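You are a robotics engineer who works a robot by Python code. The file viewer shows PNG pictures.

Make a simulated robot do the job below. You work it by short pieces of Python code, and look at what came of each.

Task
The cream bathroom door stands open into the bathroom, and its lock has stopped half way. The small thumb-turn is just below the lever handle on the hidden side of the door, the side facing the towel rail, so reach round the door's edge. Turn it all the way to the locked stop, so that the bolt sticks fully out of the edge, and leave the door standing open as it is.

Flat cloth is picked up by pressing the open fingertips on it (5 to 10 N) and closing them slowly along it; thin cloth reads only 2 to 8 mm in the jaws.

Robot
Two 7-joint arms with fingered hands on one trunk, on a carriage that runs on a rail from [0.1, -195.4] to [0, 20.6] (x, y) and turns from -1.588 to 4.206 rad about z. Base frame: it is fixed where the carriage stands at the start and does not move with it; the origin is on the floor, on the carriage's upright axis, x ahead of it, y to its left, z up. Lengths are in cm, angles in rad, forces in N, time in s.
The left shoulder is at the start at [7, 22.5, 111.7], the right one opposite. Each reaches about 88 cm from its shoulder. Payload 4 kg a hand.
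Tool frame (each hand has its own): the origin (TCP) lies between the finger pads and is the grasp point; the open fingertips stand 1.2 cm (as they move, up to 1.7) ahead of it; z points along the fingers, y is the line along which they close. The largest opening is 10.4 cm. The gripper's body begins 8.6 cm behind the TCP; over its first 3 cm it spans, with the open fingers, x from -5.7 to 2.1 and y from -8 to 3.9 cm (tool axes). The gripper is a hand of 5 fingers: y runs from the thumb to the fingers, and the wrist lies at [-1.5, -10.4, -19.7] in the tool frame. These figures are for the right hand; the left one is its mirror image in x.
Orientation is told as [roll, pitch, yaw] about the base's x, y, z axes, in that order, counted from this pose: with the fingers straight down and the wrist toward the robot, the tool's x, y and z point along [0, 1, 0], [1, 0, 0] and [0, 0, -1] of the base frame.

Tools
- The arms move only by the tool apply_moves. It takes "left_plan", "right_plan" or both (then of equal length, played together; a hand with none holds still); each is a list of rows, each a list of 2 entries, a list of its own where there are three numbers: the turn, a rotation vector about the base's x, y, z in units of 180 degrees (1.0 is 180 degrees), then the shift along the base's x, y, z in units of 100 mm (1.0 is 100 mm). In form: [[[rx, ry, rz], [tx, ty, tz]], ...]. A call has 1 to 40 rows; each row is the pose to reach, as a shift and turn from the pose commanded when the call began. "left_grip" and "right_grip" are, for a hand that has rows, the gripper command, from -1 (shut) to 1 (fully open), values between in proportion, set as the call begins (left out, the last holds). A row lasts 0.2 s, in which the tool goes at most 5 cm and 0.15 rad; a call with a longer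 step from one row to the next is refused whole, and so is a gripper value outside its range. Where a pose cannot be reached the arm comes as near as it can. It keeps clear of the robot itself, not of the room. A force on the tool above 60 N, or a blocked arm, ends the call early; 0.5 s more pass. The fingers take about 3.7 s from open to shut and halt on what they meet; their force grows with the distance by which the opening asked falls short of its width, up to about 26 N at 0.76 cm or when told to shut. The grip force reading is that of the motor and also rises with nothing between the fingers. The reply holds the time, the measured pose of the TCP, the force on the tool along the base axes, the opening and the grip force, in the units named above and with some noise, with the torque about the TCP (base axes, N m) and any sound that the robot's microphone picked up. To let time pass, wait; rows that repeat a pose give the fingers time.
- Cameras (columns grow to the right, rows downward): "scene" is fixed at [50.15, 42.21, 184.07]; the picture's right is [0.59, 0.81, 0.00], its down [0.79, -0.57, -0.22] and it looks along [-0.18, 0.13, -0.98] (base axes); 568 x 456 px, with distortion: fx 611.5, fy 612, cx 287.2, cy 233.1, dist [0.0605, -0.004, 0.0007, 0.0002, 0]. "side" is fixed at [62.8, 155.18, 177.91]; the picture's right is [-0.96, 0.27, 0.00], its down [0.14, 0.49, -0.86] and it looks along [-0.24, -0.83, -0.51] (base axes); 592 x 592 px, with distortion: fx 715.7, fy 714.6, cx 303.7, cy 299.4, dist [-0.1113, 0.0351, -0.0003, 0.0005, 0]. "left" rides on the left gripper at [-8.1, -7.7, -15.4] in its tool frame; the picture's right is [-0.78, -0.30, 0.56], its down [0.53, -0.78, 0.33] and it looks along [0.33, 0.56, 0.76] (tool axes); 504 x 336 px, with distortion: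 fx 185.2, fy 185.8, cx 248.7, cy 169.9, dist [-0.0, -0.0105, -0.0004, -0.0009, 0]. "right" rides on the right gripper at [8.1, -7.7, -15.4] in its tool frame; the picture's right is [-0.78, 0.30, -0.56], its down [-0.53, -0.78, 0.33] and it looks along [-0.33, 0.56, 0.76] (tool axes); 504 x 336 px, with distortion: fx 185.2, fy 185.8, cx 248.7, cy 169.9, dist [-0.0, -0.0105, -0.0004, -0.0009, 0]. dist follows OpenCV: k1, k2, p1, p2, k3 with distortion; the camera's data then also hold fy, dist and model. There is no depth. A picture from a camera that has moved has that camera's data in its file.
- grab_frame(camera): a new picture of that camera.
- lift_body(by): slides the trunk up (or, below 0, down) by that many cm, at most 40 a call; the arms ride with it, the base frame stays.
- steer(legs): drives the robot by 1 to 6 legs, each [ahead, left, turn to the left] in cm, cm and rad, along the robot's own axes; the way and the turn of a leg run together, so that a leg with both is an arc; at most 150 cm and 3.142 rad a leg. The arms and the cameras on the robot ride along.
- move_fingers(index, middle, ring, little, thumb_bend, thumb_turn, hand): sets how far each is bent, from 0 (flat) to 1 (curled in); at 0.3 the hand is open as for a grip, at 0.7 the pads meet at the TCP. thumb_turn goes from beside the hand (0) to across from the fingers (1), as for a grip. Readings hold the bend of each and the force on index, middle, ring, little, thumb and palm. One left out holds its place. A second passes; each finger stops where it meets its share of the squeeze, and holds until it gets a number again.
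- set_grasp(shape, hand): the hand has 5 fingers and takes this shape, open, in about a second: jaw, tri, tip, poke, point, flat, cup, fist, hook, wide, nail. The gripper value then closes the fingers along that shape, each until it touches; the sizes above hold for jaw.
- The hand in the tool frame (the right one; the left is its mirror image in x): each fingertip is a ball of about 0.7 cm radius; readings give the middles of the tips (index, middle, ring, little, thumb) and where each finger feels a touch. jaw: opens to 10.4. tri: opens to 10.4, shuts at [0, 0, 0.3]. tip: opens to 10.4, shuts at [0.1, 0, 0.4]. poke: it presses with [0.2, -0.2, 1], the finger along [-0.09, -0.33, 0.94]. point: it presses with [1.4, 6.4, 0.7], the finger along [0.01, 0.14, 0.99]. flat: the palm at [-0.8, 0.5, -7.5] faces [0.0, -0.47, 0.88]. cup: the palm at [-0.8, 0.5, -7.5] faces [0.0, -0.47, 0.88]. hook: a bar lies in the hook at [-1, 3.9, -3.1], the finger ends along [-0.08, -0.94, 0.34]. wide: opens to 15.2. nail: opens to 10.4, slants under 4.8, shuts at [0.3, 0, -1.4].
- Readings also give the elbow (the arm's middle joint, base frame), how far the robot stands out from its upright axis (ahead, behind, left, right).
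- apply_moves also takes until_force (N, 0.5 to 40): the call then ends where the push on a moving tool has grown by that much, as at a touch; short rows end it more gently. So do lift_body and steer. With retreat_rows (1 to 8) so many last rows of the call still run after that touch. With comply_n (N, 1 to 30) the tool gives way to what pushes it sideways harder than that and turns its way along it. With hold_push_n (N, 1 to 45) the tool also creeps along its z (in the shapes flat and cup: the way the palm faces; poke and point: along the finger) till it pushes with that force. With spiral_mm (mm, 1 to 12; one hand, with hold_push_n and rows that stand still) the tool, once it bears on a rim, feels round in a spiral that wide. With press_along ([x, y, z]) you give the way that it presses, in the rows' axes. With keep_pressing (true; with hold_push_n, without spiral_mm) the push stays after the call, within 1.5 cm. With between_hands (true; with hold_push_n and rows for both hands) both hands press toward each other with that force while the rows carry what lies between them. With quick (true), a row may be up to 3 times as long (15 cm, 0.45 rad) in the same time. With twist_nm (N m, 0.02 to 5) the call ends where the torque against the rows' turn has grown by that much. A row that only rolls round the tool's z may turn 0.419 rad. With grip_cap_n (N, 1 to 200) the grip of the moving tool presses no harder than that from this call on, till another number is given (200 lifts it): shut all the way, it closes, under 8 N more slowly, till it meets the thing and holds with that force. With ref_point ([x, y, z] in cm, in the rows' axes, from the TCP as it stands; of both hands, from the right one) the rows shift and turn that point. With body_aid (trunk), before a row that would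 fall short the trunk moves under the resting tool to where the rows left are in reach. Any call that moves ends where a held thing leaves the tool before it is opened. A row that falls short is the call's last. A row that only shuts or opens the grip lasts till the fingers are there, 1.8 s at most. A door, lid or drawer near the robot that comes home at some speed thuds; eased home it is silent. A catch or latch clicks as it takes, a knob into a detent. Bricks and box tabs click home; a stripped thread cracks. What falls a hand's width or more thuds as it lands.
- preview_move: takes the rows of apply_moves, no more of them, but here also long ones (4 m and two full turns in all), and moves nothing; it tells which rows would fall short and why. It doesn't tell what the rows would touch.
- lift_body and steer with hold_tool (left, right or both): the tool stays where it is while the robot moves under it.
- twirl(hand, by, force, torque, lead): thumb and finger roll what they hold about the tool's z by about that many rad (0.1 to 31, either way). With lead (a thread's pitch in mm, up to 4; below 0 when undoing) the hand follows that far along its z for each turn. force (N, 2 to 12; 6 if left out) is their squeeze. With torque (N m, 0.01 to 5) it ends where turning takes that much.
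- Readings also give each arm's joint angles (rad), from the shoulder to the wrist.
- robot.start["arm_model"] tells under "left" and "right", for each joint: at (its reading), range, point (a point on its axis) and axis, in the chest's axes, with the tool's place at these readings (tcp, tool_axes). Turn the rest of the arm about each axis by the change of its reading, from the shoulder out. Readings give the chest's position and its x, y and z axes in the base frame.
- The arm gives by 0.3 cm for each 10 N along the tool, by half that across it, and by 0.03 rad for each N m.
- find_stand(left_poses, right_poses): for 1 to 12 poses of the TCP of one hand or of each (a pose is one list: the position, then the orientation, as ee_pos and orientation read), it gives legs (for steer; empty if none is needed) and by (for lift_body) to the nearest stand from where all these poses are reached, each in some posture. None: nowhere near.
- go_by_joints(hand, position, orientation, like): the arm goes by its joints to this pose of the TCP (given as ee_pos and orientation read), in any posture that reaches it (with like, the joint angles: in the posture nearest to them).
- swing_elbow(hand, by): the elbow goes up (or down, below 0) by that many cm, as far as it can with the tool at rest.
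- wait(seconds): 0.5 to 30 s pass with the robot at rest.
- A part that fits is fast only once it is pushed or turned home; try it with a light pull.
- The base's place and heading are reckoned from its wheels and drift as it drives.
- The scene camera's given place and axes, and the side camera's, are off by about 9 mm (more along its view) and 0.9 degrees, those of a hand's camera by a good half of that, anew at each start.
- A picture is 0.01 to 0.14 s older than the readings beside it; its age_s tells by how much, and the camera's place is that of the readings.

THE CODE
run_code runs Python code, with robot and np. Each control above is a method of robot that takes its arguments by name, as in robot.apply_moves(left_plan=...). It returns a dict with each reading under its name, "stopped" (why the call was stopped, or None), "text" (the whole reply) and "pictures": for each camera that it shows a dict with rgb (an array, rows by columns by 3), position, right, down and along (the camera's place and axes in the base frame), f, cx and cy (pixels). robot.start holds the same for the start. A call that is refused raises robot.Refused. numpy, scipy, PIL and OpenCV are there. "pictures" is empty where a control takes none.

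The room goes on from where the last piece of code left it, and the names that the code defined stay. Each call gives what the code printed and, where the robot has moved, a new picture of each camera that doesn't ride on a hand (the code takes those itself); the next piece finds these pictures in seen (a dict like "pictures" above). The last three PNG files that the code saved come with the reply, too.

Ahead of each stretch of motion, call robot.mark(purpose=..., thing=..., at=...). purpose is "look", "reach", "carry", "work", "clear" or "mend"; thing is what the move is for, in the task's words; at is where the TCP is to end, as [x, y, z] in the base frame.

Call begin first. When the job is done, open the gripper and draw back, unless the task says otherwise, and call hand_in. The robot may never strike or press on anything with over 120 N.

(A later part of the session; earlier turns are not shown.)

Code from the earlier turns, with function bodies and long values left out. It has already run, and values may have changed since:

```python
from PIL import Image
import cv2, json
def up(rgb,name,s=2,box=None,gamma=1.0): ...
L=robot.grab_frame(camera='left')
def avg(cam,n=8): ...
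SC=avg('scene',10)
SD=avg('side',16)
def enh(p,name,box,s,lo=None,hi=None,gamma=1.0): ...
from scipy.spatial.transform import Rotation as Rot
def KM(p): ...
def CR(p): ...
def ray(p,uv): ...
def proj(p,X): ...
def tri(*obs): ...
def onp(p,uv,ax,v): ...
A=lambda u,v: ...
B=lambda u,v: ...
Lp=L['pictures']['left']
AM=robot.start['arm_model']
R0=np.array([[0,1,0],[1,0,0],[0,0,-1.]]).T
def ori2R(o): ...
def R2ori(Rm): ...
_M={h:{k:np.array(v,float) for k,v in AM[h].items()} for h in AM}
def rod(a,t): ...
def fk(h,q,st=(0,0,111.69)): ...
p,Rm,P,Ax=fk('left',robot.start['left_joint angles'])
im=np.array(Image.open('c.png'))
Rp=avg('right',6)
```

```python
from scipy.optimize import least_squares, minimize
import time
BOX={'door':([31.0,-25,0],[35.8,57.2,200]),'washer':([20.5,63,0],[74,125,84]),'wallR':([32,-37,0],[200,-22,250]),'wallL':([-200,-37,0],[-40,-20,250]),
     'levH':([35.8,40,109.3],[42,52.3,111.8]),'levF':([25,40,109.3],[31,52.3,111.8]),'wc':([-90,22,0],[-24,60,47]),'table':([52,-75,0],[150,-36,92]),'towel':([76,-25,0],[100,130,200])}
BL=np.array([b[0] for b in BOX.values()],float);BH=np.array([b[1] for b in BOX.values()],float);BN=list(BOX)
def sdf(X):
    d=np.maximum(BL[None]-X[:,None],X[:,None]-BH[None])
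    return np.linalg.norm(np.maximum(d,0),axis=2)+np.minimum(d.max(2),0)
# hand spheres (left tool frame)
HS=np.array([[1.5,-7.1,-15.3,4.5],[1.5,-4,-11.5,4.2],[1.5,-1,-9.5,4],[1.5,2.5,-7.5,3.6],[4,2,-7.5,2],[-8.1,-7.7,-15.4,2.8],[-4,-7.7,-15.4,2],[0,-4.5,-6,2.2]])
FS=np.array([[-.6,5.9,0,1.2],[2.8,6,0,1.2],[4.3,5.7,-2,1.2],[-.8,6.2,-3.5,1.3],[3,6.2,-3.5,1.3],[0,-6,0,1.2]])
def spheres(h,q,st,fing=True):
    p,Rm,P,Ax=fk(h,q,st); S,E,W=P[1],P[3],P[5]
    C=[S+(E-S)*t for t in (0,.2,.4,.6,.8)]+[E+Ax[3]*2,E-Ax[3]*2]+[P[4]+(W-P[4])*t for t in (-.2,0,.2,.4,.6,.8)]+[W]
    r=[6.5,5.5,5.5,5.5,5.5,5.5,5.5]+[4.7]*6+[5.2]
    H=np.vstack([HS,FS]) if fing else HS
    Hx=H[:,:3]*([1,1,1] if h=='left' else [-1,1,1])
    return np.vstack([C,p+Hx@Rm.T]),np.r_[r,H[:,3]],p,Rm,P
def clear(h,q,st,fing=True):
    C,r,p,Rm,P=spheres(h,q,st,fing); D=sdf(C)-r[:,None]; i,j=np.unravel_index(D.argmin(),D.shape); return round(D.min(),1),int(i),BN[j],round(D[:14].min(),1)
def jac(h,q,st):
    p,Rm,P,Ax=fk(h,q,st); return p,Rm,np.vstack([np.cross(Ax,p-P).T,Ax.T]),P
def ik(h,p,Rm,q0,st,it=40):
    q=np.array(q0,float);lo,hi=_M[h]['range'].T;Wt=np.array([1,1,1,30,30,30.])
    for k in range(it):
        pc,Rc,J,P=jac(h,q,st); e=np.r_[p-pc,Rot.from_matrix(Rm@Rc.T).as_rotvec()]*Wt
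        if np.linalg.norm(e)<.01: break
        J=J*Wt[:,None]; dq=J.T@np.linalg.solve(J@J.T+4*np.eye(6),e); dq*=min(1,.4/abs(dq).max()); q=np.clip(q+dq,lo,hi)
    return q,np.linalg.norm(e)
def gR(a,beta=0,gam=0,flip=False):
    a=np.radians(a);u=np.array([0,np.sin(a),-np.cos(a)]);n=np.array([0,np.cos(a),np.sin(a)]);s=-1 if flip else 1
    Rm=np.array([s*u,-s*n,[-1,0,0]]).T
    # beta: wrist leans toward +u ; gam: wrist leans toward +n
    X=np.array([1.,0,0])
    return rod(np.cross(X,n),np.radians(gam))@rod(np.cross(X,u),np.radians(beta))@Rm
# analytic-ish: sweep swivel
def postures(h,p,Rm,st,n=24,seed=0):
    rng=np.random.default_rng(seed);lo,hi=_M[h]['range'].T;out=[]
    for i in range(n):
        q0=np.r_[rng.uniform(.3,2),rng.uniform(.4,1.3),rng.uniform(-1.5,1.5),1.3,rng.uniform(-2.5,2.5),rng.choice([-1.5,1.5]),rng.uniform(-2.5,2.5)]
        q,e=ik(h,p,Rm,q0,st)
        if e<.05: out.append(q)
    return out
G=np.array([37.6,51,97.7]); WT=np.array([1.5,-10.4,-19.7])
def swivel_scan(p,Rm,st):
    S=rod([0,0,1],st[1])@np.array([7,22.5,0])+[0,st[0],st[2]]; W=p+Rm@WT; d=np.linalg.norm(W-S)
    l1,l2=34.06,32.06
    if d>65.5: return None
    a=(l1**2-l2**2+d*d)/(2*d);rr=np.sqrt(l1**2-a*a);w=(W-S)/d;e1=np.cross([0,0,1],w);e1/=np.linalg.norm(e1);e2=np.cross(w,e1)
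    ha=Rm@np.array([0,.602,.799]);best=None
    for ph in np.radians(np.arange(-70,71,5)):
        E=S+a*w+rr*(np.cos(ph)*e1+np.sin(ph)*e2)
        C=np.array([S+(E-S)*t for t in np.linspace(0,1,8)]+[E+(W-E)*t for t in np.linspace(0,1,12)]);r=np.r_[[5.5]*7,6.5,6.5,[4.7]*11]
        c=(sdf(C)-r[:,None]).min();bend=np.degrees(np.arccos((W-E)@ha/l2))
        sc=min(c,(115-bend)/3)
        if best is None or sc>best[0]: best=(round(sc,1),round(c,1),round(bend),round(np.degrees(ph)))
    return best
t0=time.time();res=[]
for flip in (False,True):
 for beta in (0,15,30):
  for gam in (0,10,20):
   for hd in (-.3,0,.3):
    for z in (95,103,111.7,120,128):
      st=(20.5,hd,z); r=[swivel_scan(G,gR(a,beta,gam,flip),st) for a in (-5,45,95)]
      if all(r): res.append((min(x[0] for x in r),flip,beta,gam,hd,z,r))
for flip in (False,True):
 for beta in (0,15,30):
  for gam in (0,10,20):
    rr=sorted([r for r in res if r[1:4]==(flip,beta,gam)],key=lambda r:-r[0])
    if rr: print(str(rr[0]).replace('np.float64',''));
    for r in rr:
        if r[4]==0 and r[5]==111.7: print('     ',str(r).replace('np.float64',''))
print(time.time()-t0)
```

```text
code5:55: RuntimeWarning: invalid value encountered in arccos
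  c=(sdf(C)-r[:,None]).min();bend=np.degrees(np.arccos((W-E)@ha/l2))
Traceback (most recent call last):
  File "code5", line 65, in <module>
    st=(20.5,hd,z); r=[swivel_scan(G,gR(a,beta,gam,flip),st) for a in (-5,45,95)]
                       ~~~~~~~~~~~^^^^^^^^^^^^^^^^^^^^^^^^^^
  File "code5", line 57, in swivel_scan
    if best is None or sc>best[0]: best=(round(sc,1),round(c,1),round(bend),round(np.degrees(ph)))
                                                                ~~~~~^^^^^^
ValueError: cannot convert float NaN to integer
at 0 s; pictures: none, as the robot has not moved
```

```python
def swivel_scan(p,Rm,st):
    S=rod([0,0,1],st[1])@np.array([7,22.5,0])+[0,st[0],st[2]]; W=p+Rm@WT; d=np.linalg.norm(W-S)
    l1,l2=34.06,32.06
    if d>65.5: return None
    a=(l1**2-l2**2+d*d)/(2*d);rr=np.sqrt(l1**2-a*a);w=(W-S)/d;e1=np.cross([0,0,1],w);e1/=np.linalg.norm(e1);e2=np.cross(w,e1)
    ha=Rm@np.array([0,.602,.799]);best=None
    for ph in np.radians(np.arange(-70,71,5)):
        E=S+a*w+rr*(np.cos(ph)*e1+np.sin(ph)*e2)
        C=np.array([S+(E-S)*t for t in np.linspace(0,1,8)]+[E+(W-E)*t for t in np.linspace(0,1,12)]);r=np.r_[[5.5]*7,6.5,6.5,[4.7]*11]
        c=(sdf(C)-r[:,None]).min();bend=np.degrees(np.arccos(np.clip((W-E)@ha/l2,-1,1)))
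        sc=min(c,(115-bend)/3)
        if best is None or sc>best[0]: best=(round(float(sc),1),round(float(c),1),round(bend),round(np.degrees(ph)))
    return best
t0=time.time();res=[]
for flip in (False,True):
 for beta in (0,15,30,45):
  for gam in (0,15,30):
   for hd in (-.6,-.3,0,.3):
    for z in (95,103,111.7,120,128,136,143):
      st=(20.5,hd,z); r=[swivel_scan(G,gR(a,beta,gam,flip),st) for a in (-5,45,95)]
      if all(r): res.append((min(x[0] for x in r),flip,beta,gam,hd,z,r))
for flip in (False,True):
 for beta in (0,15,30,45):
  for gam in (0,15,30):
    rr=sorted([r for r in res if r[1:4]==(flip,beta,gam)],key=lambda r:-r[0])
    if rr: print(rr[0]);
    for r in rr:
        if r[4]==0 and r[5]==111.7: print('     ',r)
print(time.time()-t0)
```

```text
(-2.0, False, 0, 0, -0.3, 120, [(-2.0, -2.0, 121, 35), (1.1, 1.1, 110, 20), (-0.5, -0.5, 116, 15)])
      (-3.3, False, 0, 0, 0, 111.7, [(-3.3, 0.7, 125, 35), (1.2, 1.5, 111, 40), (-0.2, -0.2, 114, 35)])
(0.2, False, 0, 15, -0.3, 120, [(0.2, 0.2, 114, 40), (4.7, 4.7, 101, 15), (1.7, 1.7, 106, 15)])
      (-0.4, False, 0, 15, 0, 111.7, [(-0.4, 3.7, 116, 30), (5.0, 5.0, 100, 35), (0.5, 0.5, 111, 20)])
(0.1, False, 0, 30, -0.3, 128, [(1.8, 1.9, 110, 40), (6.8, 6.8, 82, 20), (0.1, 0.1, 85, 20)])
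      (-0.6, False, 0, 30, 0, 111.7, [(3.3, 5.9, 105, 15), (7.1, 7.1, 93, 15), (-0.6, -0.6, 114, 0)])
(-2.8, False, 15, 0, -0.3, 95, [(-2.4, -1.9, 122, -10), (-2.8, 0.2, 124, 45), (-2.3, -1.6, 122, 45)])
      (-5.0, False, 15, 0, 0, 111.7, [(-5.0, 1.9, 130, 20), (0.7, 0.9, 113, 50), (1.5, 2.0, 110, 35)])
(-0.3, False, 15, 15, 0, 103, [(-0.3, 1.2, 116, -5), (2.6, 3.4, 107, 50), (1.1, 1.3, 112, 25)])
      (-1.7, False, 15, 15, 0, 111.7, [(-1.7, 1.2, 120, 5), (4.6, 4.9, 101, 45), (2.4, 2.4, 106, 20)])
(0.9, False, 15, 30, -0.3, 111.7, [(0.9, 0.9, 112, -10), (4.7, 4.7, 99, 5), (1.1, 1.1, 112, -5)])
      (0.9, False, 15, 30, 0, 111.7, [(0.9, 0.9, 112, -25), (8.1, 8.1, 91, 25), (1.3, 1.3, 111, -5)])
(-2.0, False, 30, 0, 0, 95, [(-2.0, -2.0, 121, 5), (-2.0, 7.6, 121, 20), (-1.1, -0.3, 118, 55)])
      (-5.2, False, 30, 0, 0, 111.7, [(-5.2, -1.6, 131, -5), (0.5, 2.7, 114, 45), (3.7, 3.7, 103, 40)])
(-3.4, False, 30, 15, -0.6, 95, [(-3.4, -3.4, 124, 25), (-1.4, 0.4, 119, 40), (-0.4, -0.4, 115, 30)])
      (-3.4, False, 30, 15, 0, 111.7, [(-3.4, -3.4, 125, 40), (4.4, 5.3, 102, 45), (4.4, 4.5, 102, 15)])
(-3.6, False, 30, 30, -0.6, 95, [(-3.6, -3.6, 107, -10), (1.5, 4.1, 111, 30), (0.4, 0.5, 114, 10)])
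      (-3.6, False, 30, 30, 0, 111.7, [(-3.6, -3.6, 113, -45), (8.3, 8.4, 90, 30), (3.3, 3.3, 103, -5)])
(-2.5, False, 45, 0, 0, 103, [(-2.5, -2.5, 117, -60), (0.8, 5.8, 113, 25), (4.0, 4.4, 103, 45)])
      (-3.8, False, 45, 0, 0, 111.7, [(-3.8, -3.5, 126, -25), (1.3, 4.7, 111, 40), (6.1, 6.1, 97, 35)])
(-4.7, False, 45, 15, -0.6, 95, [(-4.7, -4.7, 103, -65), (-0.4, 6.6, 116, 20), (1.5, 1.6, 111, 30)])
      (-4.7, False, 45, 15, 0, 111.7, [(-4.7, -4.7, 123, -70), (5.0, 7.4, 100, 30), (6.2, 6.2, 96, 10)])
(-6.8, False, 45, 30, -0.6, 95, [(-6.8, -6.8, 135, 70), (2.4, 7.0, 108, 15), (2.6, 2.6, 106, 15)])
      (-6.8, False, 45, 30, 0, 111.7, [(-6.8, -6.8, 129, 70), (8.8, 9.2, 89, 30), (5.1, 5.1, 92, 0)])
(-6.3, True, 0, 0, -0.3, 95, [(-6.3, -6.3, 133, -65), (-5.3, -4.9, 131, -35), (-3.9, -3.9, 113, -50)])
      (-8.2, True, 0, 0, 0, 111.7, [(-7.7, -7.7, 126, 70), (-8.2, -6.0, 140, -70), (-7.6, -6.4, 138, -70)])
(-6.1, True, 0, 15, -0.3, 95, [(-6.1, -6.1, 133, -70), (-5.7, -5.7, 131, -45), (-4.6, -4.6, 124, -45)])
      (-10.4, True, 0, 15, 0, 111.7, [(-7.4, -7.4, 137, 55), (-10.3, -6.8, 146, 70), (-10.4, -6.9, 146, -70)])
(-5.9, True, 0, 30, -0.3, 128, [(-5.9, -5.9, 119, 70), (-5.7, -5.7, 124, 70), (-5.8, -5.8, 126, 65)])
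      (-8.3, True, 0, 30, 0, 111.7, [(-7.2, -7.2, 136, 65), (-8.2, -7.7, 139, 70), (-8.3, -7.7, 140, 70)])
(-6.3, True, 15, 0, -0.6, 111.7, [(-6.3, -6.3, 121, 70), (-6.1, -6.1, 127, -70), (-5.9, -5.8, 133, -70)])
      (-7.4, True, 15, 0, 0, 111.7, [(-6.5, -6.5, 134, 70), (-7.3, -6.4, 137, -70), (-7.4, -6.7, 137, -65)])
(-6.7, True, 15, 15, -0.6, 95, [(-6.7, -6.7, 124, -65), (-4.9, -4.9, 127, -40), (-4.5, -4.5, 123, -45)])
      (-10.1, True, 15, 15, 0, 111.7, [(-8.0, -6.6, 139, 70), (-10.0, -7.0, 145, -70), (-10.1, -2.3, 145, -40)])
(-6.2, True, 15, 30, -0.3, 95, [(-6.2, -5.8, 134, -55), (-4.9, -4.8, 130, -50), (-5.3, -5.3, 130, -50)])
      (-10.5, True, 15, 30, 0, 111.7, [(-9.2, -7.2, 143, 70), (-10.5, -7.9, 147, 70), (-8.1, -7.2, 139, 70)])
(-5.9, True, 30, 0, -0.3, 95, [(-5.9, -5.9, 131, -45), (-4.5, -4.5, 113, -45), (-2.1, -1.2, 121, -5)])
      (-7.9, True, 30, 0, 0, 111.7, [(-7.9, -7.0, 139, -70), (-5.8, -5.8, 132, -70), (-5.9, -1.9, 133, -45)])
(-5.5, True, 30, 15, -0.3, 95, [(-5.5, -4.6, 132, -45), (-4.1, -4.1, 117, -50), (-3.5, -2.3, 125, -15)])
      (-9.8, True, 30, 15, 0, 111.7, [(-9.8, -5.7, 144, -70), (-8.4, -6.2, 140, -70), (-7.9, 2.5, 139, -20)])
(-4.8, True, 30, 30, -0.3, 95, [(-4.6, -4.1, 129, -50), (-4.1, -4.1, 122, -55), (-4.8, -4.8, 129, -30)])
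      (-11.2, True, 30, 30, 0, 111.7, [(-11.2, -5.9, 149, -70), (-10.4, -6.1, 146, -70), (-7.3, 0.4, 137, 35)])
(-5.1, True, 45, 0, -0.3, 95, [(-5.1, -4.7, 130, -35), (-4.5, -4.5, 102, -50), (-0.4, -0.2, 116, 0)])
      (-6.9, True, 45, 0, 0, 111.7, [(-6.9, -6.9, 131, -70), (-5.4, -5.2, 131, -45), (-3.4, -0.2, 125, -25)])
(-4.4, True, 45, 15, -0.3, 95, [(-4.4, -4.4, 128, -40), (-3.5, -3.5, 108, -55), (-1.7, -0.7, 120, -10)])
      (-7.3, True, 45, 15, 0, 111.7, [(-7.3, -5.7, 137, -70), (-6.1, -6.1, 133, -70), (-5.2, 4.0, 131, -15)])
(-4.3, True, 45, 30, -0.3, 95, [(-4.3, -4.3, 125, -45), (-3.0, -3.0, 113, -60), (-3.0, -1.9, 124, -20)])
      (-8.7, True, 45, 30, 0, 111.7, [(-8.7, -6.3, 141, -70), (-8.2, -6.0, 140, -70), (-5.5, 3.9, 132, 15)])
5.014544486999512
at 0 s; pictures: none, as the robot has not moved
```

```python
def spheres(h,q,st,fing=True):
    p,Rm,P,Ax=fk(h,q,st); S,E,W=P[1],P[3],P[5]
    C=[S+(E-S)*t for t in (0,.2,.4,.6,.8)]+[E+Ax[3]*1.5,E-Ax[3]*1.5]+[P[4]+(W-P[4])*t for t in (-.2,0,.2,.4,.6,.8)]+[W]
    r=[6.5,5,5,5,5,5.3,5.3]+[4.2]*6+[5]
    H=np.vstack([HS,FS]) if fing else HS
    Hx=H[:,:3]*([1,1,1] if h=='left' else [-1,1,1])
    return np.vstack([C,p+Hx@Rm.T]),np.r_[r,H[:,3]],p,Rm,P
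ST=(20.5,0,111.69)
for a,b,g in [(45,15,15),(5,0,20),(85,28,12)]:
    print(a,b,g,R2ori(gR(a,b,g)))
    u=np.array([0,np.sin(np.radians(a)),-np.cos(np.radians(a))])
    ps=postures('left',G+u,gR(a,b,g),ST,60)
    ps.sort(key=lambda q:(np.sign(q[5]),fk('left',q,ST)[2][3][2]))
    last=None
    for q in ps:
        E=fk('left',q,ST)[2][3]
        if last is None or abs(E[2]-last)>2: print('  ',q,E.round(1),clear('left',q,ST,False)); last=E[2]
poses=[list(G)+list(R2ori(gR(*x))) for x in [(45,15,15),(5,0,20),(85,28,12)]]
print(robot.find_stand(left_poses=[[float(v) for v in p] for p in poses])['text'])
print('jamb',onp(SD,(475,185),1,-25),onp(SD,(450,435),2,0))
print('door edge',[onp(SC,uv,0,35.5) for uv in [(316,0),(308,100),(300,200),(297,240)]])
print([onp(SD,B(*uv),1,56.6) for uv in [(487,700),(632,700),(590,790),(484,100),(641,100)]])
```

```text
45 15 15 [-1.579  0.752 -1.209]
   [ 0.964  1.105 -0.966  1.428  2.422 -1.994  0.456] [ 21.4  72.6 103.1] (np.float64(4.0), 21, 'door', np.float64(7.6))
   [ 1.207  1.153 -1.325  1.428  2.517 -1.919  0.355] [ 21.7  73.3 106.6] (np.float64(4.0), 21, 'door', np.float64(7.4))
   [1.944 0.042 2.414 1.428 0.735 2.007 2.06 ] [ 39.1  45.8 122.7] (np.float64(-6.7), 4, 'door', np.float64(-6.7))
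5 0 20 [-1.541  0.082 -1.221]
   [ 0.778  1.043 -0.839  1.353  2.673 -1.96  -0.055] [20.9 71.6 99.5] (np.float64(3.7), 21, 'door', np.float64(7.7))
   [ 1.006  1.109 -1.207  1.353  2.787 -1.906 -0.187] [ 21.6  72.6 103.3] (np.float64(3.7), 21, 'door', np.float64(7.5))
   [ 1.205  1.128 -1.502  1.353 -0.273  1.877  2.86 ] [ 22.3  72.9 106. ] (np.float64(3.7), 21, 'door', np.float64(7.2))
85 28 12 [-0.887  1.344 -0.389]
   [ 1.37   1.186 -1.345  1.578  2.229 -1.97   0.963] [ 21.4  73.8 109.2] (np.float64(3.8), 21, 'door', np.float64(7.6))
   [ 1.759 -0.296  1.86   1.578 -2.197 -2.007 -0.87 ] [ 39.6  34.9 117.3] (np.float64(-7.1), 4, 'door', np.float64(-7.1))
   [ 2.034 -0.155  2.244  1.577  0.713  1.771  2.499] [ 37.8  39.3 125.7] (np.float64(-5.7), 4, 'door', np.float64(-5.7))
legs: [[-0.01, 20.58, 0.0]]
by: 0.0
jamb [-42.157 -25.     98.511] [-44.537 -23.62    0.   ]
door edge [array([ 35.5  ,  54.721, 154.809]), array([ 35.5  ,  54.704, 142.561]), array([ 35.5  ,  54.662, 115.743]), array([35.5  , 54.665, 93.337])]
[array([ 35.636,  56.6  , 102.947]), array([ 31.804,  56.6  , 102.179]), array([32.9  , 56.6  , 99.533]), array([ 35.649,  56.6  , 120.331]), array([ 31.796,  56.6  , 119.738])]
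at 0 s; pictures: scene, side
```

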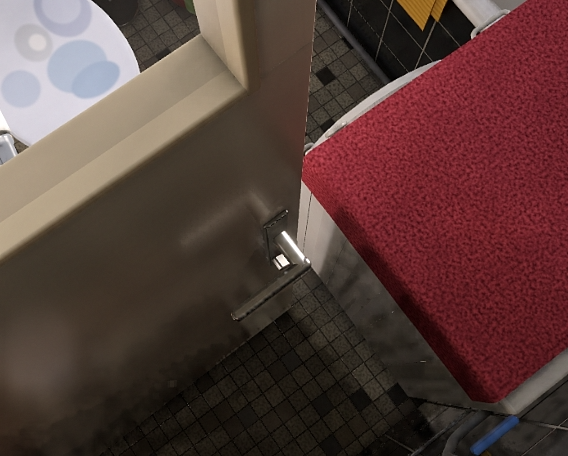

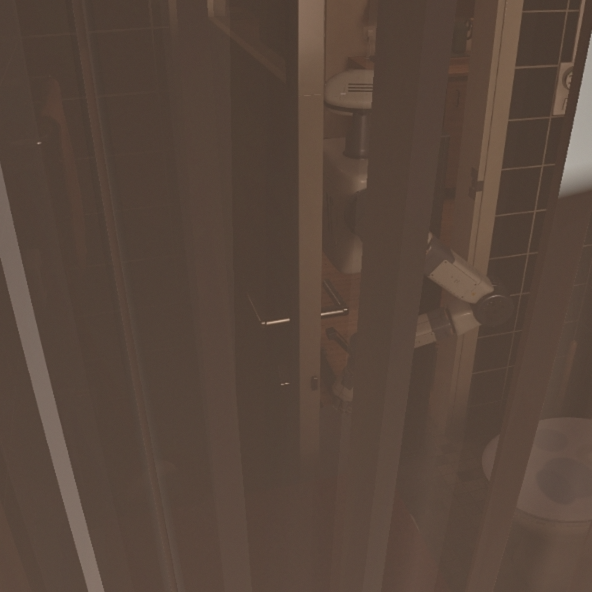

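```python
BH[0,1]=56.0
def ikE(h,p,Rm,st,ph,br=-1):
    # elbow swivel ph (deg, 0 = level/outward); analytic start then refine
    Rh=rod([0,0,1],st[1]);s=1 if h=='left' else -1
    S=Rh@np.array([7,22.5*s,0])+[0,st[0],st[2]]; W=p+Rm@(WT*[s,1,1]); d=np.linalg.norm(W-S)
    l1,l2=34.06,32.06
    if d>65.9: return None
    a=(l1**2-l2**2+d*d)/(2*d);rr=np.sqrt(l1**2-a*a);w=(W-S)/d;e1=s*np.cross([0,0,1],w);e1/=np.linalg.norm(e1);e2=s*np.cross(w,e1)
    ph=np.radians(ph);E=S+a*w+rr*(np.cos(ph)*e1+np.sin(ph)*e2)
    ax=np.cross(E-S,W-E);ax/=np.linalg.norm(ax)
    ua=rod(ax,-np.arctan(2/34))@(E-S)/l1; fa=rod(ax,np.arctan(2/32))@(W-E)/l2
    q4=np.arccos(np.clip(ua@fa,-1,1))
    R3=Rh.T@np.array([np.cross(-ax,-ua),-ax,-ua]).T
    e=Rot.from_matrix(R3).as_euler('YXZ'); q123=[-e[0],s*e[1],s*e[2]]
    R4=Rh@R3@rod([0,-1,0],q4); Rz=fk(h,np.zeros(7))[1]
    e=Rot.from_matrix(R4.T@Rm@Rz.T).as_euler('ZYZ')
    if br>0: e=np.array([e[0]+np.pi,-e[1],e[2]+np.pi]); e=(e+np.pi)%(2*np.pi)-np.pi
    return np.array(q123+[q4,s*e[0],-e[1],s*e[2]])
def marg(h,q): lo,hi=_M[h]['range'].T; return float(np.minimum(q-lo,hi-q).min())
U=lambda a:np.array([0,np.sin(np.radians(a)),-np.cos(np.radians(a))])
q=ikE('left',G,gR(45,15,15),ST,20); print(q,fk('left',q,ST)[0])
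for st in [ST,(20.5,0,120),(20.5,-.3,111.7),(20.5,-.3,120),(20.5,0,103)]:
  print(st)
  for a,b,g in [(45,15,15),(15,0,20),(0,-10,20),(85,28,12)]:
    for br in (-1,1):
      out=[]
      for ph in range(-30,70,5):
        q=ikE('left',G+U(a),gR(a,b,g),st,ph,br); c=clear('left',q,st,False)[3]
        out.append((min(c,marg('left',q)*20),ph,q,c))
      o=max(out,key=lambda o:o[0]); ok=[x[1] for x in out if x[0]>0.5]
      print('  ',(a,b,g),br,round(o[0],1),'ph',o[1],o[2].round(2),'clr',o[3],'ok',ok[:1],ok[-1:])
```

```text
[ 1.795  1.111 -2.141  1.451  2.746 -1.779  0.145] [37.595 50.944 97.668]
(20.5, 0, 111.69)
   (45, 15, 15) -1 3.7 ph 15 [ 1.65  1.14 -1.95  1.43  2.68 -1.82  0.18] clr 7.0 ok [-10] [30]
   (45, 15, 15) 1 2.6 ph 5 [ 1.38  1.16 -1.57  1.43 -0.56  1.87 -2.85] clr 7.3 ok [-10] [15]
   (15, 0, 20) -1 2.8 ph 0 [ 1.13  1.14 -1.31  1.39  2.7  -1.87 -0.11] clr 7.5 ok [-15] [10]
   (15, 0, 20) 1 4.5 ph 25 [ 1.74  1.09 -2.21  1.39 -0.18  1.78  2.75] clr 6.4 ok [5] [35]
   (0, -10, 20) -1 2.4 ph -5 [ 0.98  1.12 -1.12  1.39  2.72 -1.89 -0.29] clr 7.6 ok [-20] [5]
   (0, -10, 20) 1 4.3 ph 30 [ 1.79  1.05 -2.33  1.39 -0.06  1.79  2.45] clr 5.9 ok [-15] [35]
   (85, 28, 12) -1 5.2 ph 20 [ 2.07  1.11 -2.31  1.58  2.46 -1.74  0.74] clr 7.5 ok [-5] [25]
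   (85, 28, 12) 1 5.2 ph 20 [ 2.07  1.11 -2.31  1.58 -0.68  1.74 -2.4 ] clr 7.5 ok [-5] [25]
(20.5, 0, 120)
   (45, 15, 15) -1 4.9 ph 20 [ 1.45  1.07 -1.93  1.33  2.62 -1.75  0.03] clr 7.7 ok [-10] [35]
   (45, 15, 15) 1 1.8 ph -5 [ 0.91  1.06 -1.1   1.33 -0.81  1.92 -2.89] clr 7.2 ok [-10] [40]
   (15, 0, 20) -1 3.7 ph 10 [ 1.12  1.07 -1.53  1.26  2.68 -1.82 -0.34] clr 6.9 ok [-15] [20]
   (15, 0, 20) 1 5.3 ph 35 [ 1.58  0.98 -2.28  1.26 -0.17  1.74  2.54] clr 6.9 ok [-5] [45]
   (0, -10, 20) -1 3.0 ph 5 [ 1.    1.05 -1.36  1.25  2.69 -1.86 -0.53] clr 6.7 ok [-15] [15]
   (0, -10, 20) 1 4.7 ph 35 [ 1.55  0.98 -2.26  1.25 -0.1   1.77  2.3 ] clr 6.6 ok [-15] [45]
   (85, 28, 12) -1 7.2 ph 20 [ 1.76  1.12 -2.13  1.54  2.34 -1.65  0.68] clr 8.8 ok [-10] [30]
   (85, 28, 12) 1 7.2 ph 20 [ 1.76  1.12 -2.13  1.54 -0.8   1.65 -2.46] clr 8.8 ok [-10] [30]
(20.5, -0.3, 111.7)
   (45, 15, 15) -1 2.3 ph 5 [-0.96  1.45  0.78  1.61  2.54 -1.89  0.28] clr 3.2 ok [-5] [5]
   (45, 15, 15) 1 2.3 ph 5 [-0.96  1.45  0.78  1.61 -0.6   1.89 -2.87] clr 3.2 ok [-5] [5]
   (15, 0, 20) -1 2.8 ph 5 [-0.71  1.41  0.48  1.57  2.71 -1.87 -0.17] clr 3.3 ok [-10] [10]
   (15, 0, 20) 1 1.9 ph 10 [-0.95  1.46  0.66  1.57 -0.39  1.84  2.91] clr 3.1 ok [5] [10]
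   (0, -10, 20) -1 2.4 ph 0 [-0.53  1.35  0.35  1.56  2.74 -1.89 -0.35] clr 3.5 ok [-15] [10]
   (0, -10, 20) 1 3.1 ph 10 [-0.83  1.46  0.53  1.56 -0.32  1.84  2.67] clr 3.1 ok [-15] [10]
   (85, 28, 12) -1 0.2 ph -5 [-0.98  1.42  1.02  1.76  2.22 -1.99  0.95] clr 3.6 ok [] []
   (85, 28, 12) 1 0.2 ph -5 [-0.98  1.42  1.02  1.76 -0.92  1.99 -2.19] clr 3.6 ok [] []
(20.5, -0.3, 120)
   (45, 15, 15) -1 5.1 ph 20 [-0.06  1.53 -0.42  1.51  2.55 -1.74  0.01] clr 5.1 ok [-5] [20]
   (45, 15, 15) 1 1.4 ph -5 [-0.29  1.25  0.13  1.51 -0.84  1.94 -2.89] clr 4.2 ok [-5] [0]
   (15, 0, 20) -1 4.0 ph 15 [-0.14  1.42 -0.31  1.45  2.66 -1.8  -0.41] clr 4.3 ok [-10] [30]
   (15, 0, 20) 1 4.8 ph 30 [ 1.5   1.5  -2.14  1.45 -0.32  1.73  2.57] clr 4.8 ok [-5] [30]
   (0, -10, 20) -1 3.3 ph 10 [-0.18  1.35 -0.22  1.43  2.68 -1.84 -0.59] clr 4.1 ok [-10] [25]
   (0, -10, 20) 1 4.6 ph 30 [ 1.27  1.49 -1.92  1.43 -0.25  1.76  2.32] clr 4.6 ok [-10] [35]
   (85, 28, 12) -1 4.1 ph 5 [-0.93  1.44  0.72  1.72  2.13 -1.8   0.78] clr 5.9 ok [-10] [5]
   (85, 28, 12) 1 4.1 ph 5 [-0.93  1.44  0.72  1.72 -1.01  1.8  -2.36] clr 5.9 ok [-10] [5]
(20.5, 0, 103)
   (45, 15, 15) -1 1.8 ph 10 [ 1.86  1.16 -1.97  1.47  2.77 -1.9   0.35] clr 8.4 ok [-5] [15]
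   (45, 15, 15) 1 2.5 ph 15 [ 1.98  1.14 -2.15  1.47 -0.33  1.88 -2.86] clr 8.0 ok [-5] [25]
   (15, 0, 20) -1 1.7 ph -10 [ 1.15  1.16 -1.09  1.46  2.76 -1.92  0.14] clr 6.9 ok [-20] [-5]
   (15, 0, 20) 1 2.9 ph 25 [ 2.07  1.09 -2.4   1.46 -0.06  1.83  2.86] clr 7.3 ok [-20] [30]
   (0, -10, 20) -1 1.5 ph -15 [ 1.    1.13 -0.9   1.46  2.79 -1.91 -0.03] clr 4.7 ok [-25] [-10]
   (0, -10, 20) 1 3.5 ph 25 [ 2.04  1.09 -2.39  1.46  0.01  1.83  2.62] clr 7.3 ok [0] [30]
   (85, 28, 12) -1 2.8 ph 20 [ 2.33  1.06 -2.42  1.56  2.59 -1.87  0.79] clr 7.5 ok [5] [20]
   (85, 28, 12) 1 2.8 ph 20 [ 2.33  1.06 -2.42  1.56 -0.55  1.87 -2.35] clr 7.5 ok [5] [20]
at 0 s; pictures: none, as the robot has not moved
```

```python
for z in (118,124,130):
  st=(20.5,0,z); print(st)
  for b,g in [(0,15),(0,20),(-10,15),(-10,20),(8,20)]:
    s=''
    for a in (-8,10,45,90):
      out=[]
      for ph in range(-30,70,5):
        q=ikE('left',G+.4*U(a),gR(a,b,g),st,ph,-1)
        if q is None: continue
        c=clear('left',q,st,False)[3]
        out.append((min(c,marg('left',q)*25),ph,q,c))
      o=max(out,key=lambda o:o[0]); ok=[x[1] for x in out if x[0]>0.5]
      s+=f" | a{a}: m{marg('left',o[2]):.2f} c{o[3]} ph{o[1]} {ok[:1]}{ok[-1:]}"
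    print('  ',b,g,s)
```

```text
(20.5, 0, 118)
   0 15  | a-8: m-0.03 c4.7 ph5 [][] | a10: m0.09 c5.7 ph10 [-5][15] | a45: m0.30 c7.5 ph20 [-10][35] | a90: m0.16 c4.1 ph15 [5][35]
   0 20  | a-8: m0.01 c4.5 ph0 [][] | a10: m0.14 c6.9 ph5 [-15][15] | a45: m0.34 c8.4 ph20 [-15][35] | a90: m0.17 c3.9 ph10 [0][35]
   -10 15  | a-8: m0.05 c5.6 ph5 [0][10] | a10: m0.17 c6.4 ph10 [-10][25] | a45: m0.33 c7.6 ph20 [-10][35] | a90: m0.17 c2.9 ph20 [10][40]
   -10 20  | a-8: m0.09 c6.7 ph0 [-10][5] | a10: m0.21 c7.4 ph5 [-20][20] | a45: m0.32 c7.9 ph10 [-15][30] | a90: m0.11 c2.4 ph10 [5][35]
   8 20  | a-8: m-0.04 c1.8 ph50 [][] | a10: m0.08 c6.6 ph5 [-10][10] | a45: m0.32 c8.3 ph15 [-20][35] | a90: m0.22 c4.8 ph10 [-5][30]
(20.5, 0, 124)
   0 15  | a-8: m-0.06 c-0.7 ph60 [][] | a10: m0.10 c6.2 ph15 [0][25] | a45: m0.34 c7.6 ph20 [-15][40] | a90: m0.24 c4.2 ph15 [0][40]
   0 20  | a-8: m-0.02 c4.5 ph10 [][] | a10: m0.14 c7.0 ph10 [-10][20] | a45: m0.38 c9.1 ph15 [-20][40] | a90: m0.18 c3.9 ph5 [-5][35]
   -10 15  | a-8: m0.05 c5.7 ph15 [10][15] | a10: m0.19 c7.5 ph15 [-10][30] | a45: m0.35 c7.6 ph15 [-15][40] | a90: m0.25 c3.2 ph20 [5][35]
   -10 20  | a-8: m0.08 c6.4 ph10 [-5][15] | a10: m0.23 c8.2 ph10 [-20][25] | a45: m0.38 c7.8 ph10 [-20][35] | a90: m0.25 c2.6 ph15 [0][40]
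   8 20  | a-8: m-0.09 c1.5 ph50 [][] | a10: m0.08 c6.2 ph10 [0][15] | a45: m0.35 c9.7 ph15 [-20][40] | a90: m0.35 c4.9 ph15 [-10][35]
(20.5, 0, 130)
   0 15  | a-8: m-0.14 c1.3 ph30 [][] | a10: m0.09 c3.8 ph25 [10][30] | a45: m0.29 c7.3 ph10 [-15][45] | a90: m0.31 c4.0 ph15 [-5][40]
   0 20  | a-8: m-0.09 c3.0 ph25 [][] | a10: m0.13 c5.7 ph20 [-5][25] | a45: m0.37 c8.7 ph10 [-25][45] | a90: m0.38 c3.8 ph15 [-10][40]
   -10 15  | a-8: m0.01 c3.3 ph25 [][] | a10: m0.20 c5.5 ph20 [-10][35] | a45: m0.34 c7.1 ph10 [-20][45] | a90: m0.26 c3.1 ph15 [0][30]
   -10 20  | a-8: m0.04 c5.5 ph15 [10][20] | a10: m0.25 c7.4 ph15 [-20][30] | a45: m0.52 c7.7 ph20 [-25][40] | a90: m0.39 c2.7 ph20 [-5][35]
   8 20  | a-8: m-0.21 c0.7 ph30 [][] | a10: m0.05 c5.0 ph20 [15][20] | a45: m0.38 c8.6 ph15 [-25][45] | a90: m0.42 c4.9 ph15 [-15][40]
at 0 s; pictures: none, as the robot has not moved
```

```python
ST0=(0,0,111.69); ST1=(20.5,0,121.2)
qL0=np.array(robot.start['left_joint angles']); qR0=np.array(robot.start['right_joint angles'])
pLook=np.array([45,60,99.5]); RLook=gR(45,0,27)
qLook=ikE('left',pLook,RLook,ST1,8); print(qLook,clear('left',qLook,ST1))
qPre=ikE('left',G+[4,.4,1],gR(45,-10,17),ST1,12); print(qPre,clear('left',qPre,ST1,False))
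def selfc(C,r,st):
    X=C-[0,st[0],0]; out=[]
    for lo,hi in [([-10,-15,st[2]-28],[17,15,st[2]+35]),([-27,-10,0],[-8,10,165])]:
        d=np.maximum(np.array(lo)-X,X-np.array(hi)); out.append(np.linalg.norm(np.maximum(d,0),axis=1)+np.minimum(d.max(1),0)-r)
    return np.min(out,0)[3:]
def pathq(qm):
    return [(qL0+(qm-qL0)*t,ST0) for t in np.linspace(0,1,12)],[(qm,(y,0,121.2)) for y in (0,10,20.5)],[(qm+(qLook-qm)*t,ST1) for t in np.linspace(0,1,14)]
def cost(qm):
    c=0
    for seg in pathq(qm):
        pp=[]
        for q,st in seg:
            C,r,p,Rm,P=spheres('left',q,st); D=(sdf(C)-r[:,None]).min(1)
            c+=20*(np.maximum(7-D,0)**2).sum()+5*(np.maximum(4-selfc(C,r,st),0)**2).sum()+5*(np.maximum(C[:,1]+r-95,0)**2).sum(); pp.append(np.r_[p,P[5]])
        d=np.diff(pp,axis=0); c+=np.linalg.norm(d[:,:3],axis=1).sum()+.5*np.linalg.norm(d[:,3:],axis=1).sum()
    return c+6*(np.sum((qm-qL0)**2)+np.sum((qm-qLook)**2))
o=minimize(cost,[0,.8,-.5,1.5,1.6,-1.5,.3],method='L-BFGS-B',bounds=[(a+.25,b-.25) for a,b in _M['left']['range']]);qMid=o.x;print(qMid,o.fun)
for seg in pathq(qMid):
    for q,st in seg:
        p,Rm,P,_=fk('left',q,st); print(p.round(0),P[5].round(0),P[3].round(0),[str(x) for x in clear('left',q,st)])
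    print()
```

```text
[ 1.413  1.005 -1.635  0.965  2.323 -1.897 -0.188] (np.float64(7.1), 3, 'levF', np.float64(7.1))
[ 1.526  0.97  -1.811  1.328  2.325 -1.752 -0.086] (np.float64(5.1), 21, 'levH', np.float64(6.3))
[ 1.13   2.316 -2.136  2.194  2.612 -1.757  2.403] 2493.282822183038
[ 9. 10. 58.] [ 9. 20. 78.] [-20.  27.  91.] ['13.4', '19', 'door', '17.0']
[11.  5. 61.] [13. 19. 79.] [-14.  33.  87.] ['10.2', '19', 'door', '12.8']
[10.  4. 64.] [16. 19. 79.] [-8. 39. 86.] ['8.6', '19', 'door', '10.0']
[ 8.  6. 65.] [18. 20. 80.] [-2. 44. 87.] ['7.8', '19', 'door', '8.1']
[ 5. 12. 67.] [20. 23. 80.] [ 4. 49. 90.] ['6.5', '13', 'door', '6.5']
[ 4. 19. 69.] [21. 27. 81.] [ 8. 52. 96.] ['5.1', '13', 'door', '5.1']
[ 3. 25. 72.] [22. 32. 83.] [  9.  55. 102.] ['4.2', '13', 'door', '4.2']
[ 3. 30. 77.] [22. 38. 86.] [  9.  56. 108.] ['4.2', '13', 'door', '4.2']
[ 2. 32. 82.] [20. 44. 89.] [  5.  56. 114.] ['5.7', '13', 'door', '5.7']
[ 2. 32. 86.] [17. 48. 92.] [  0.  55. 119.] ['9.1', '13', 'door', '9.1']
[ 3. 31. 90.] [12. 51. 94.] [ -6.  53. 121.] ['13.0', '13', 'washer', '13.0']
[ 5. 29. 93.] [ 6. 52. 95.] [-13.  49. 120.] ['16.1', '13', 'washer', '16.1']

[  5.  29. 103.] [  6.  52. 104.] [-13.  49. 130.] ['14.3', '13', 'levF', '14.3']
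[  5.  39. 103.] [  6.  62. 104.] [-13.  59. 130.] ['15.1', '0', 'levF', '15.1']
[  5.  50. 103.] [  6.  72. 104.] [-13.  69. 130.] ['13.8', '0', 'levF', '13.8']

[  5.  50. 103.] [  6.  72. 104.] [-13.  69. 130.] ['13.8', '0', 'levF', '13.8']
[  7.  52. 101.] [  9.  75. 103.] [-11.  71. 128.] ['12.3', '19', 'washer', '13.8']
[  9.  55. 100.] [ 13.  77. 103.] [ -8.  73. 127.] ['8.3', '19', 'washer', '13.8']
[12. 57. 99.] [ 17.  78. 102.] [ -5.  75. 125.] ['6.2', '19', 'washer', '13.5']
[14. 59. 98.] [ 21.  80. 102.] [ -2.  76. 124.] ['6.8', '19', 'washer', '12.9']
[18. 60. 98.] [ 25.  81. 102.] [  1.  76. 123.] ['8.1', '19', 'washer', '12.9']
[21. 61. 97.] [ 29.  81. 102.] [  4.  77. 121.] ['5.5', '25', 'washer', '13.3']
[24. 62. 97.] [ 34.  81. 103.] [  7.  77. 120.] ['4.9', '25', 'washer', '13.8']
[28. 63. 97.] [ 38.  81. 104.] [ 11.  77. 120.] ['5.1', '25', 'washer', '13.8']
[31. 63. 97.] [ 43.  80. 105.] [ 14.  76. 119.] ['4.0', '22', 'door', '12.8']
[35. 63. 98.] [ 47.  79. 106.] [ 17.  75. 118.] ['3.3', '22', 'door', '11.5']
[38. 62. 98.] [ 51.  78. 108.] [ 21.  74. 118.] ['4.4', '22', 'door', '10.3']
[42. 61. 99.] [ 54.  76. 110.] [ 24.  72. 118.] ['7.0', '24', 'washer', '8.8']
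[45. 60. 99.] [ 58.  74. 111.] [ 27.  71. 118.] ['7.1', '3', 'levF', '7.1']
at 0 s; pictures: none, as the robot has not moved
```

```python
FS=np.array([[-.6,2.8,0.4,1.2],[1.1,2.8,.4,1.2],[3.5,5.7,-1,1.5],[-.8,5,-3.5,1.3],[3,6.2,-3.5,1.3],[0,-2.8,.4,1.2]])
pLook=np.array([46,62,100.]); RLook=gR(45,3,30)
qLook=ikE('left',pLook,RLook,ST1,8); print(qLook,clear('left',qLook,ST1))
def cost(qm):
    c=0
    for seg in pathq(qm):
        pp=[]
        for q,st in seg:
            C,r,p,Rm,P=spheres('left',q,st); D=(sdf(C)-r[:,None]).min(1)
            c+=20*(np.maximum(6.5-D,0)**2).sum()+2*(np.maximum(1-selfc(C,r,st),0)**2).sum()+5*(np.maximum(C[:,1]+r-100,0)**2).sum(); pp.append(np.r_[p,P[5]])
        d=np.diff(pp,axis=0); c+=np.linalg.norm(d[:,:3],axis=1).sum()+.5*np.linalg.norm(d[:,3:],axis=1).sum()
    return c+6*(np.sum((qm-qL0)**2)+np.sum((qm-qLook)**2))
bd=[(-.8,1.2),(.3,1.15),(-1.6,.5),(.6,2.2),(.3,2.4),(-1.75,-.6),(-.6,.9)]
o=minimize(cost,[0,.8,-.5,1.5,1.6,-1.5,.3],method='L-BFGS-B',bounds=bd);qMid=o.x;print(qMid,o.fun)
for seg in pathq(qMid):
    for q,st in seg:
        C,r,p,Rm,P=spheres('left',q,st); print(p.round(0),P[5].round(0),P[3].round(0),[str(x) for x in clear('left',q,st)],selfc(C,r,st).min().round(1))
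    print()
# right
pR0=np.array(robot.start['right_ee_pos']); q=qR0.copy()
def bez(P,t):
    P=np.array(P,float)
    while len(P)>1: P=P[:-1]*(1-t)+P[1:]*t
    return P[0]
for t in np.linspace(0,1,9):
    p=bez([pR0,pR0+[-5,-14,0],[24,-72,99]],t); Rm=ori2R([0,0,-.9*t]); q,e=ik('right',p,Rm,q,ST0)
    print(p.round(0),q.round(2),fk('right',q,ST0)[2][3].round(0),[str(x) for x in clear('right',q,ST0)])
print([str(x) for x in clear('right',q,ST1)])
```

```text
[ 1.407  0.989 -1.624  0.839  2.346 -1.934 -0.22 ] (np.float64(6.8), 3, 'levF', np.float64(6.8))
[-0.8    0.847 -1.6    2.2    1.263 -1.75   0.321] 54268.20740354955
[ 9. 10. 58.] [ 9. 20. 78.] [-20.  27.  91.] ['13.4', '19', 'door', '17.0'] 2.8
[ 5.  5. 60.] [ 8. 18. 78.] [-19.  29.  91.] ['15.7', '19', 'door', '17.5'] 1.1
[ 0.  1. 63.] [ 7. 15. 79.] [-18.  31.  91.] ['17.5', '0', 'door', '17.5'] 0.1
[-5. -1. 66.] [ 5. 14. 79.] [-18.  33.  91.] ['17.5', '0', 'door', '17.5'] -0.8
[-11.  -2.  70.] [ 3. 12. 80.] [-17.  34.  91.] ['17.5', '0', 'door', '17.5'] -5.8
[-17.  -1.  74.] [ 0. 11. 81.] [-16.  36.  91.] ['17.5', '0', 'door', '17.5'] -10.4
[-22.   1.  78.] [-2. 11. 82.] [-15.  38.  91.] ['17.5', '0', 'door', '17.5'] -11.0
[-27.   4.  83.] [-5. 11. 83.] [-15.  40.  92.] ['17.5', '0', 'door', '17.5'] -10.0
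[-30.   9.  88.] [-9. 11. 84.] [-14.  42.  92.] ['17.5', '0', 'door', '17.5'] -6.9
[-33.  13.  93.] [-12.  12.  86.] [-13.  43.  93.] ['17.5', '0', 'door', '17.5'] -5.6
[-34.  19.  98.] [-14.  14.  87.] [-11.  45.  94.] ['17.5', '0', 'door', '17.5'] -2.9
[-33.  24. 103.] [-17.  16.  89.] [-10.  47.  95.] ['17.5', '0', 'door', '17.5'] 0.0

[-33.  24. 112.] [-17.  16.  99.] [-10.  47. 105.] ['17.5', '0', 'door', '17.5'] 0.0
[-33.  34. 112.] [-17.  26.  99.] [-10.  57. 105.] ['15.1', '0', 'levF', '15.1'] 0.0
[-33.  44. 112.] [-17.  36.  99.] [-10.  67. 105.] ['13.8', '0', 'levF', '13.8'] 0.0

[-33.  44. 112.] [-17.  36.  99.] [-10.  67. 105.] ['13.8', '0', 'levF', '13.8'] 0.0
[-32.  46. 105.] [-15.  38.  93.] [ -7.  67. 102.] ['13.8', '0', 'levF', '13.8'] 0.6
[-29.  47.  99.] [-11.  40.  87.] [ -4.  68. 100.] ['13.8', '0', 'levF', '13.8'] 1.1
[-24.  49.  93.] [-6. 42. 81.] [ 0. 68. 99.] ['13.8', '0', 'levF', '13.8'] 0.4
[-19.  50.  87.] [ 0. 45. 77.] [ 4. 68. 98.] ['13.8', '0', 'levF', '13.8'] 5.7
[-12.  51.  83.] [ 8. 47. 74.] [ 8. 68. 99.] ['9.0', '9', 'washer', '9.0'] 9.9
[-5. 52. 80.] [16. 51. 73.] [12. 69. 99.] ['3.1', '9', 'washer', '3.1'] 12.8
[ 3. 53. 78.] [25. 54. 74.] [ 15.  69. 101.] ['-2.0', '10', 'washer', '-2.0'] 14.7
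[11. 55. 78.] [33. 58. 77.] [ 18.  69. 103.] ['-3.3', '13', 'door', '-3.3'] 18.2
[19. 56. 79.] [41. 61. 81.] [ 21.  69. 105.] ['-3.9', '12', 'washer', '-3.9'] 18.3
[27. 57. 82.] [48. 65. 87.] [ 24.  70. 108.] ['-3.5', '14', 'washer', '-2.0'] 18.5
[35. 59. 87.] [53. 69. 94.] [ 25.  70. 111.] ['-1.0', '16', 'washer', '5.3'] 18.6
[41. 60. 93.] [ 56.  73. 103.] [ 26.  70. 114.] ['2.7', '24', 'washer', '5.8'] 18.8
[ 46.  62. 100.] [ 58.  77. 112.] [ 27.  70. 118.] ['6.8', '3', 'levF', '6.8'] 19.0

[ 62. -43. 103.] [ 1.44  1.11 -1.03  1.49  1.26 -1.37  0.32] [ 24. -52. 111.] ['-5.2', '19', 'wallR', '2.2']
[ 61. -46. 103.] [ 1.43  1.18 -1.03  1.52  1.24 -1.38  0.38] [ 21. -53. 111.] ['-2.5', '19', 'wallR', '4.5']
[ 58. -50. 103.] [ 1.41  1.28 -1.03  1.56  1.23 -1.38  0.45] [ 18. -55. 111.] ['0.4', '19', 'wallR', '6.9']
[ 55. -53. 103.] [ 1.38  1.4  -1.02  1.62  1.23 -1.37  0.52] [ 15. -56. 111.] ['3.4', '19', 'wallR', '9.3']
[ 50. -57. 102.] [ 1.35  1.54 -1.03  1.69  1.25 -1.34  0.58] [ 10. -56. 112.] ['6.6', '19', 'wallR', '11.8']
[ 45. -61. 102.] [ 1.31  1.71 -1.06  1.75  1.28 -1.29  0.63] [  4. -56. 113.] ['9.0', '22', 'table', '14.4']
[ 39. -64. 101.] [ 1.3   1.89 -1.12  1.81  1.32 -1.21  0.66] [ -1. -55. 115.] ['12.3', '22', 'table', '17.2']
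[ 32. -68. 100.] [ 1.31  2.08 -1.2   1.83  1.36 -1.13  0.64] [ -7. -53. 116.] ['17.2', '19', 'wallR', '17.5']
[ 24. -72.  99.] [ 1.34  2.25 -1.3   1.81  1.4  -1.06  0.57] [-12. -50. 117.] ['17.5', '0', 'door', '17.5']
['4.5', '19', 'wallR', '12.3']
at 0 s; pictures: none, as the robot has not moved
```

```python
x0=np.array([0.1,1.05,-1.1,1.3,2.0,-1.6,0.1]);print(cost(x0))
o=minimize(lambda x:cost(x)/1000,x0,method='SLSQP',bounds=bd,options=dict(maxiter=60));qMid=o.x;print(qMid,o.fun)
for seg in pathq(qMid):
    for q,st in seg:
        C,r,p,Rm,P=spheres('left',q,st); print(p.round(0),P[5].round(0),P[3].round(0),[str(x) for x in clear('left',q,st)],selfc(C,r,st).min().round(1))
    print()
```

```text
201653.16302167505
[-0.8    0.847 -1.6    2.2    1.294 -1.75   0.252] 54.29080702644541
[ 9. 10. 58.] [ 9. 20. 78.] [-20.  27.  91.] ['13.4', '19', 'door', '17.0'] 2.8
[ 5.  5. 60.] [ 8. 18. 78.] [-19.  29.  91.] ['15.7', '19', 'door', '17.5'] 1.1
[-0.  1. 63.] [ 7. 15. 79.] [-18.  31.  91.] ['17.5', '0', 'door', '17.5'] 0.1
[-6. -1. 66.] [ 5. 14. 79.] [-18.  33.  91.] ['17.5', '0', 'door', '17.5'] -0.8
[-11.  -2.  70.] [ 3. 12. 80.] [-17.  34.  91.] ['17.5', '0', 'door', '17.5'] -5.9
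[-17.  -1.  74.] [ 0. 11. 81.] [-16.  36.  91.] ['17.5', '0', 'door', '17.5'] -10.3
[-22.   1.  79.] [-2. 11. 82.] [-15.  38.  91.] ['17.5', '0', 'door', '17.5'] -11.0
[-27.   4.  84.] [-5. 11. 83.] [-15.  40.  92.] ['17.5', '0', 'door', '17.5'] -9.9
[-30.   9.  89.] [-9. 11. 84.] [-14.  42.  92.] ['17.5', '0', 'door', '17.5'] -6.9
[-32.  13.  94.] [-12.  12.  86.] [-13.  43.  93.] ['17.5', '0', 'door', '17.5'] -5.1
[-33.  19.  99.] [-14.  14.  87.] [-11.  45.  94.] ['17.5', '0', 'door', '17.5'] -2.4
[-33.  24. 103.] [-17.  16.  89.] [-10.  47.  95.] ['17.5', '0', 'door', '17.5'] 0.5

[-33.  24. 113.] [-17.  16.  99.] [-10.  47. 104.] ['17.5', '0', 'door', '17.5'] 0.5
[-33.  34. 113.] [-17.  26.  99.] [-10.  57. 104.] ['15.1', '0', 'levF', '15.1'] 0.5
[-33.  44. 113.] [-17.  36.  99.] [-10.  67. 104.] ['13.8', '0', 'levF', '13.8'] 0.5

[-33.  44. 113.] [-17.  36.  99.] [-10.  67. 104.] ['13.8', '0', 'levF', '13.8'] 0.5
[-31.  46. 106.] [-15.  38.  93.] [ -7.  67. 102.] ['13.8', '0', 'levF', '13.8'] 0.6
[-28.  47.  99.] [-11.  40.  87.] [ -3.  68. 100.] ['13.8', '0', 'levF', '13.8'] 0.5
[-24.  49.  93.] [-6. 42. 81.] [ 0. 68. 99.] ['13.8', '0', 'levF', '13.8'] 0.3
[-19.  50.  88.] [ 0. 45. 77.] [ 4. 68. 98.] ['13.8', '0', 'levF', '13.8'] 5.5
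[-12.  51.  83.] [ 8. 47. 74.] [ 8. 68. 99.] ['9.0', '9', 'washer', '9.0'] 9.6
[-5. 52. 80.] [16. 51. 73.] [12. 69. 99.] ['3.1', '9', 'washer', '3.1'] 12.6
[ 3. 53. 78.] [25. 54. 74.] [ 15.  69. 101.] ['-2.0', '10', 'washer', '-2.0'] 14.6
[11. 54. 78.] [33. 58. 77.] [ 18.  69. 103.] ['-3.3', '13', 'door', '-3.3'] 18.2
[19. 56. 80.] [41. 61. 81.] [ 21.  69. 105.] ['-3.9', '12', 'washer', '-3.9'] 18.3
[27. 57. 82.] [48. 65. 87.] [ 24.  70. 108.] ['-3.5', '14', 'washer', '-2.0'] 18.5
[35. 59. 87.] [53. 69. 94.] [ 25.  70. 111.] ['-0.9', '16', 'washer', '5.3'] 18.6
[41. 60. 93.] [ 56.  73. 103.] [ 26.  70. 114.] ['2.8', '24', 'washer', '5.8'] 18.8
[ 46.  62. 100.] [ 58.  77. 112.] [ 27.  70. 118.] ['6.8', '3', 'levF', '6.8'] 19.0
at 0 s; pictures: none, as the robot has not moved
```

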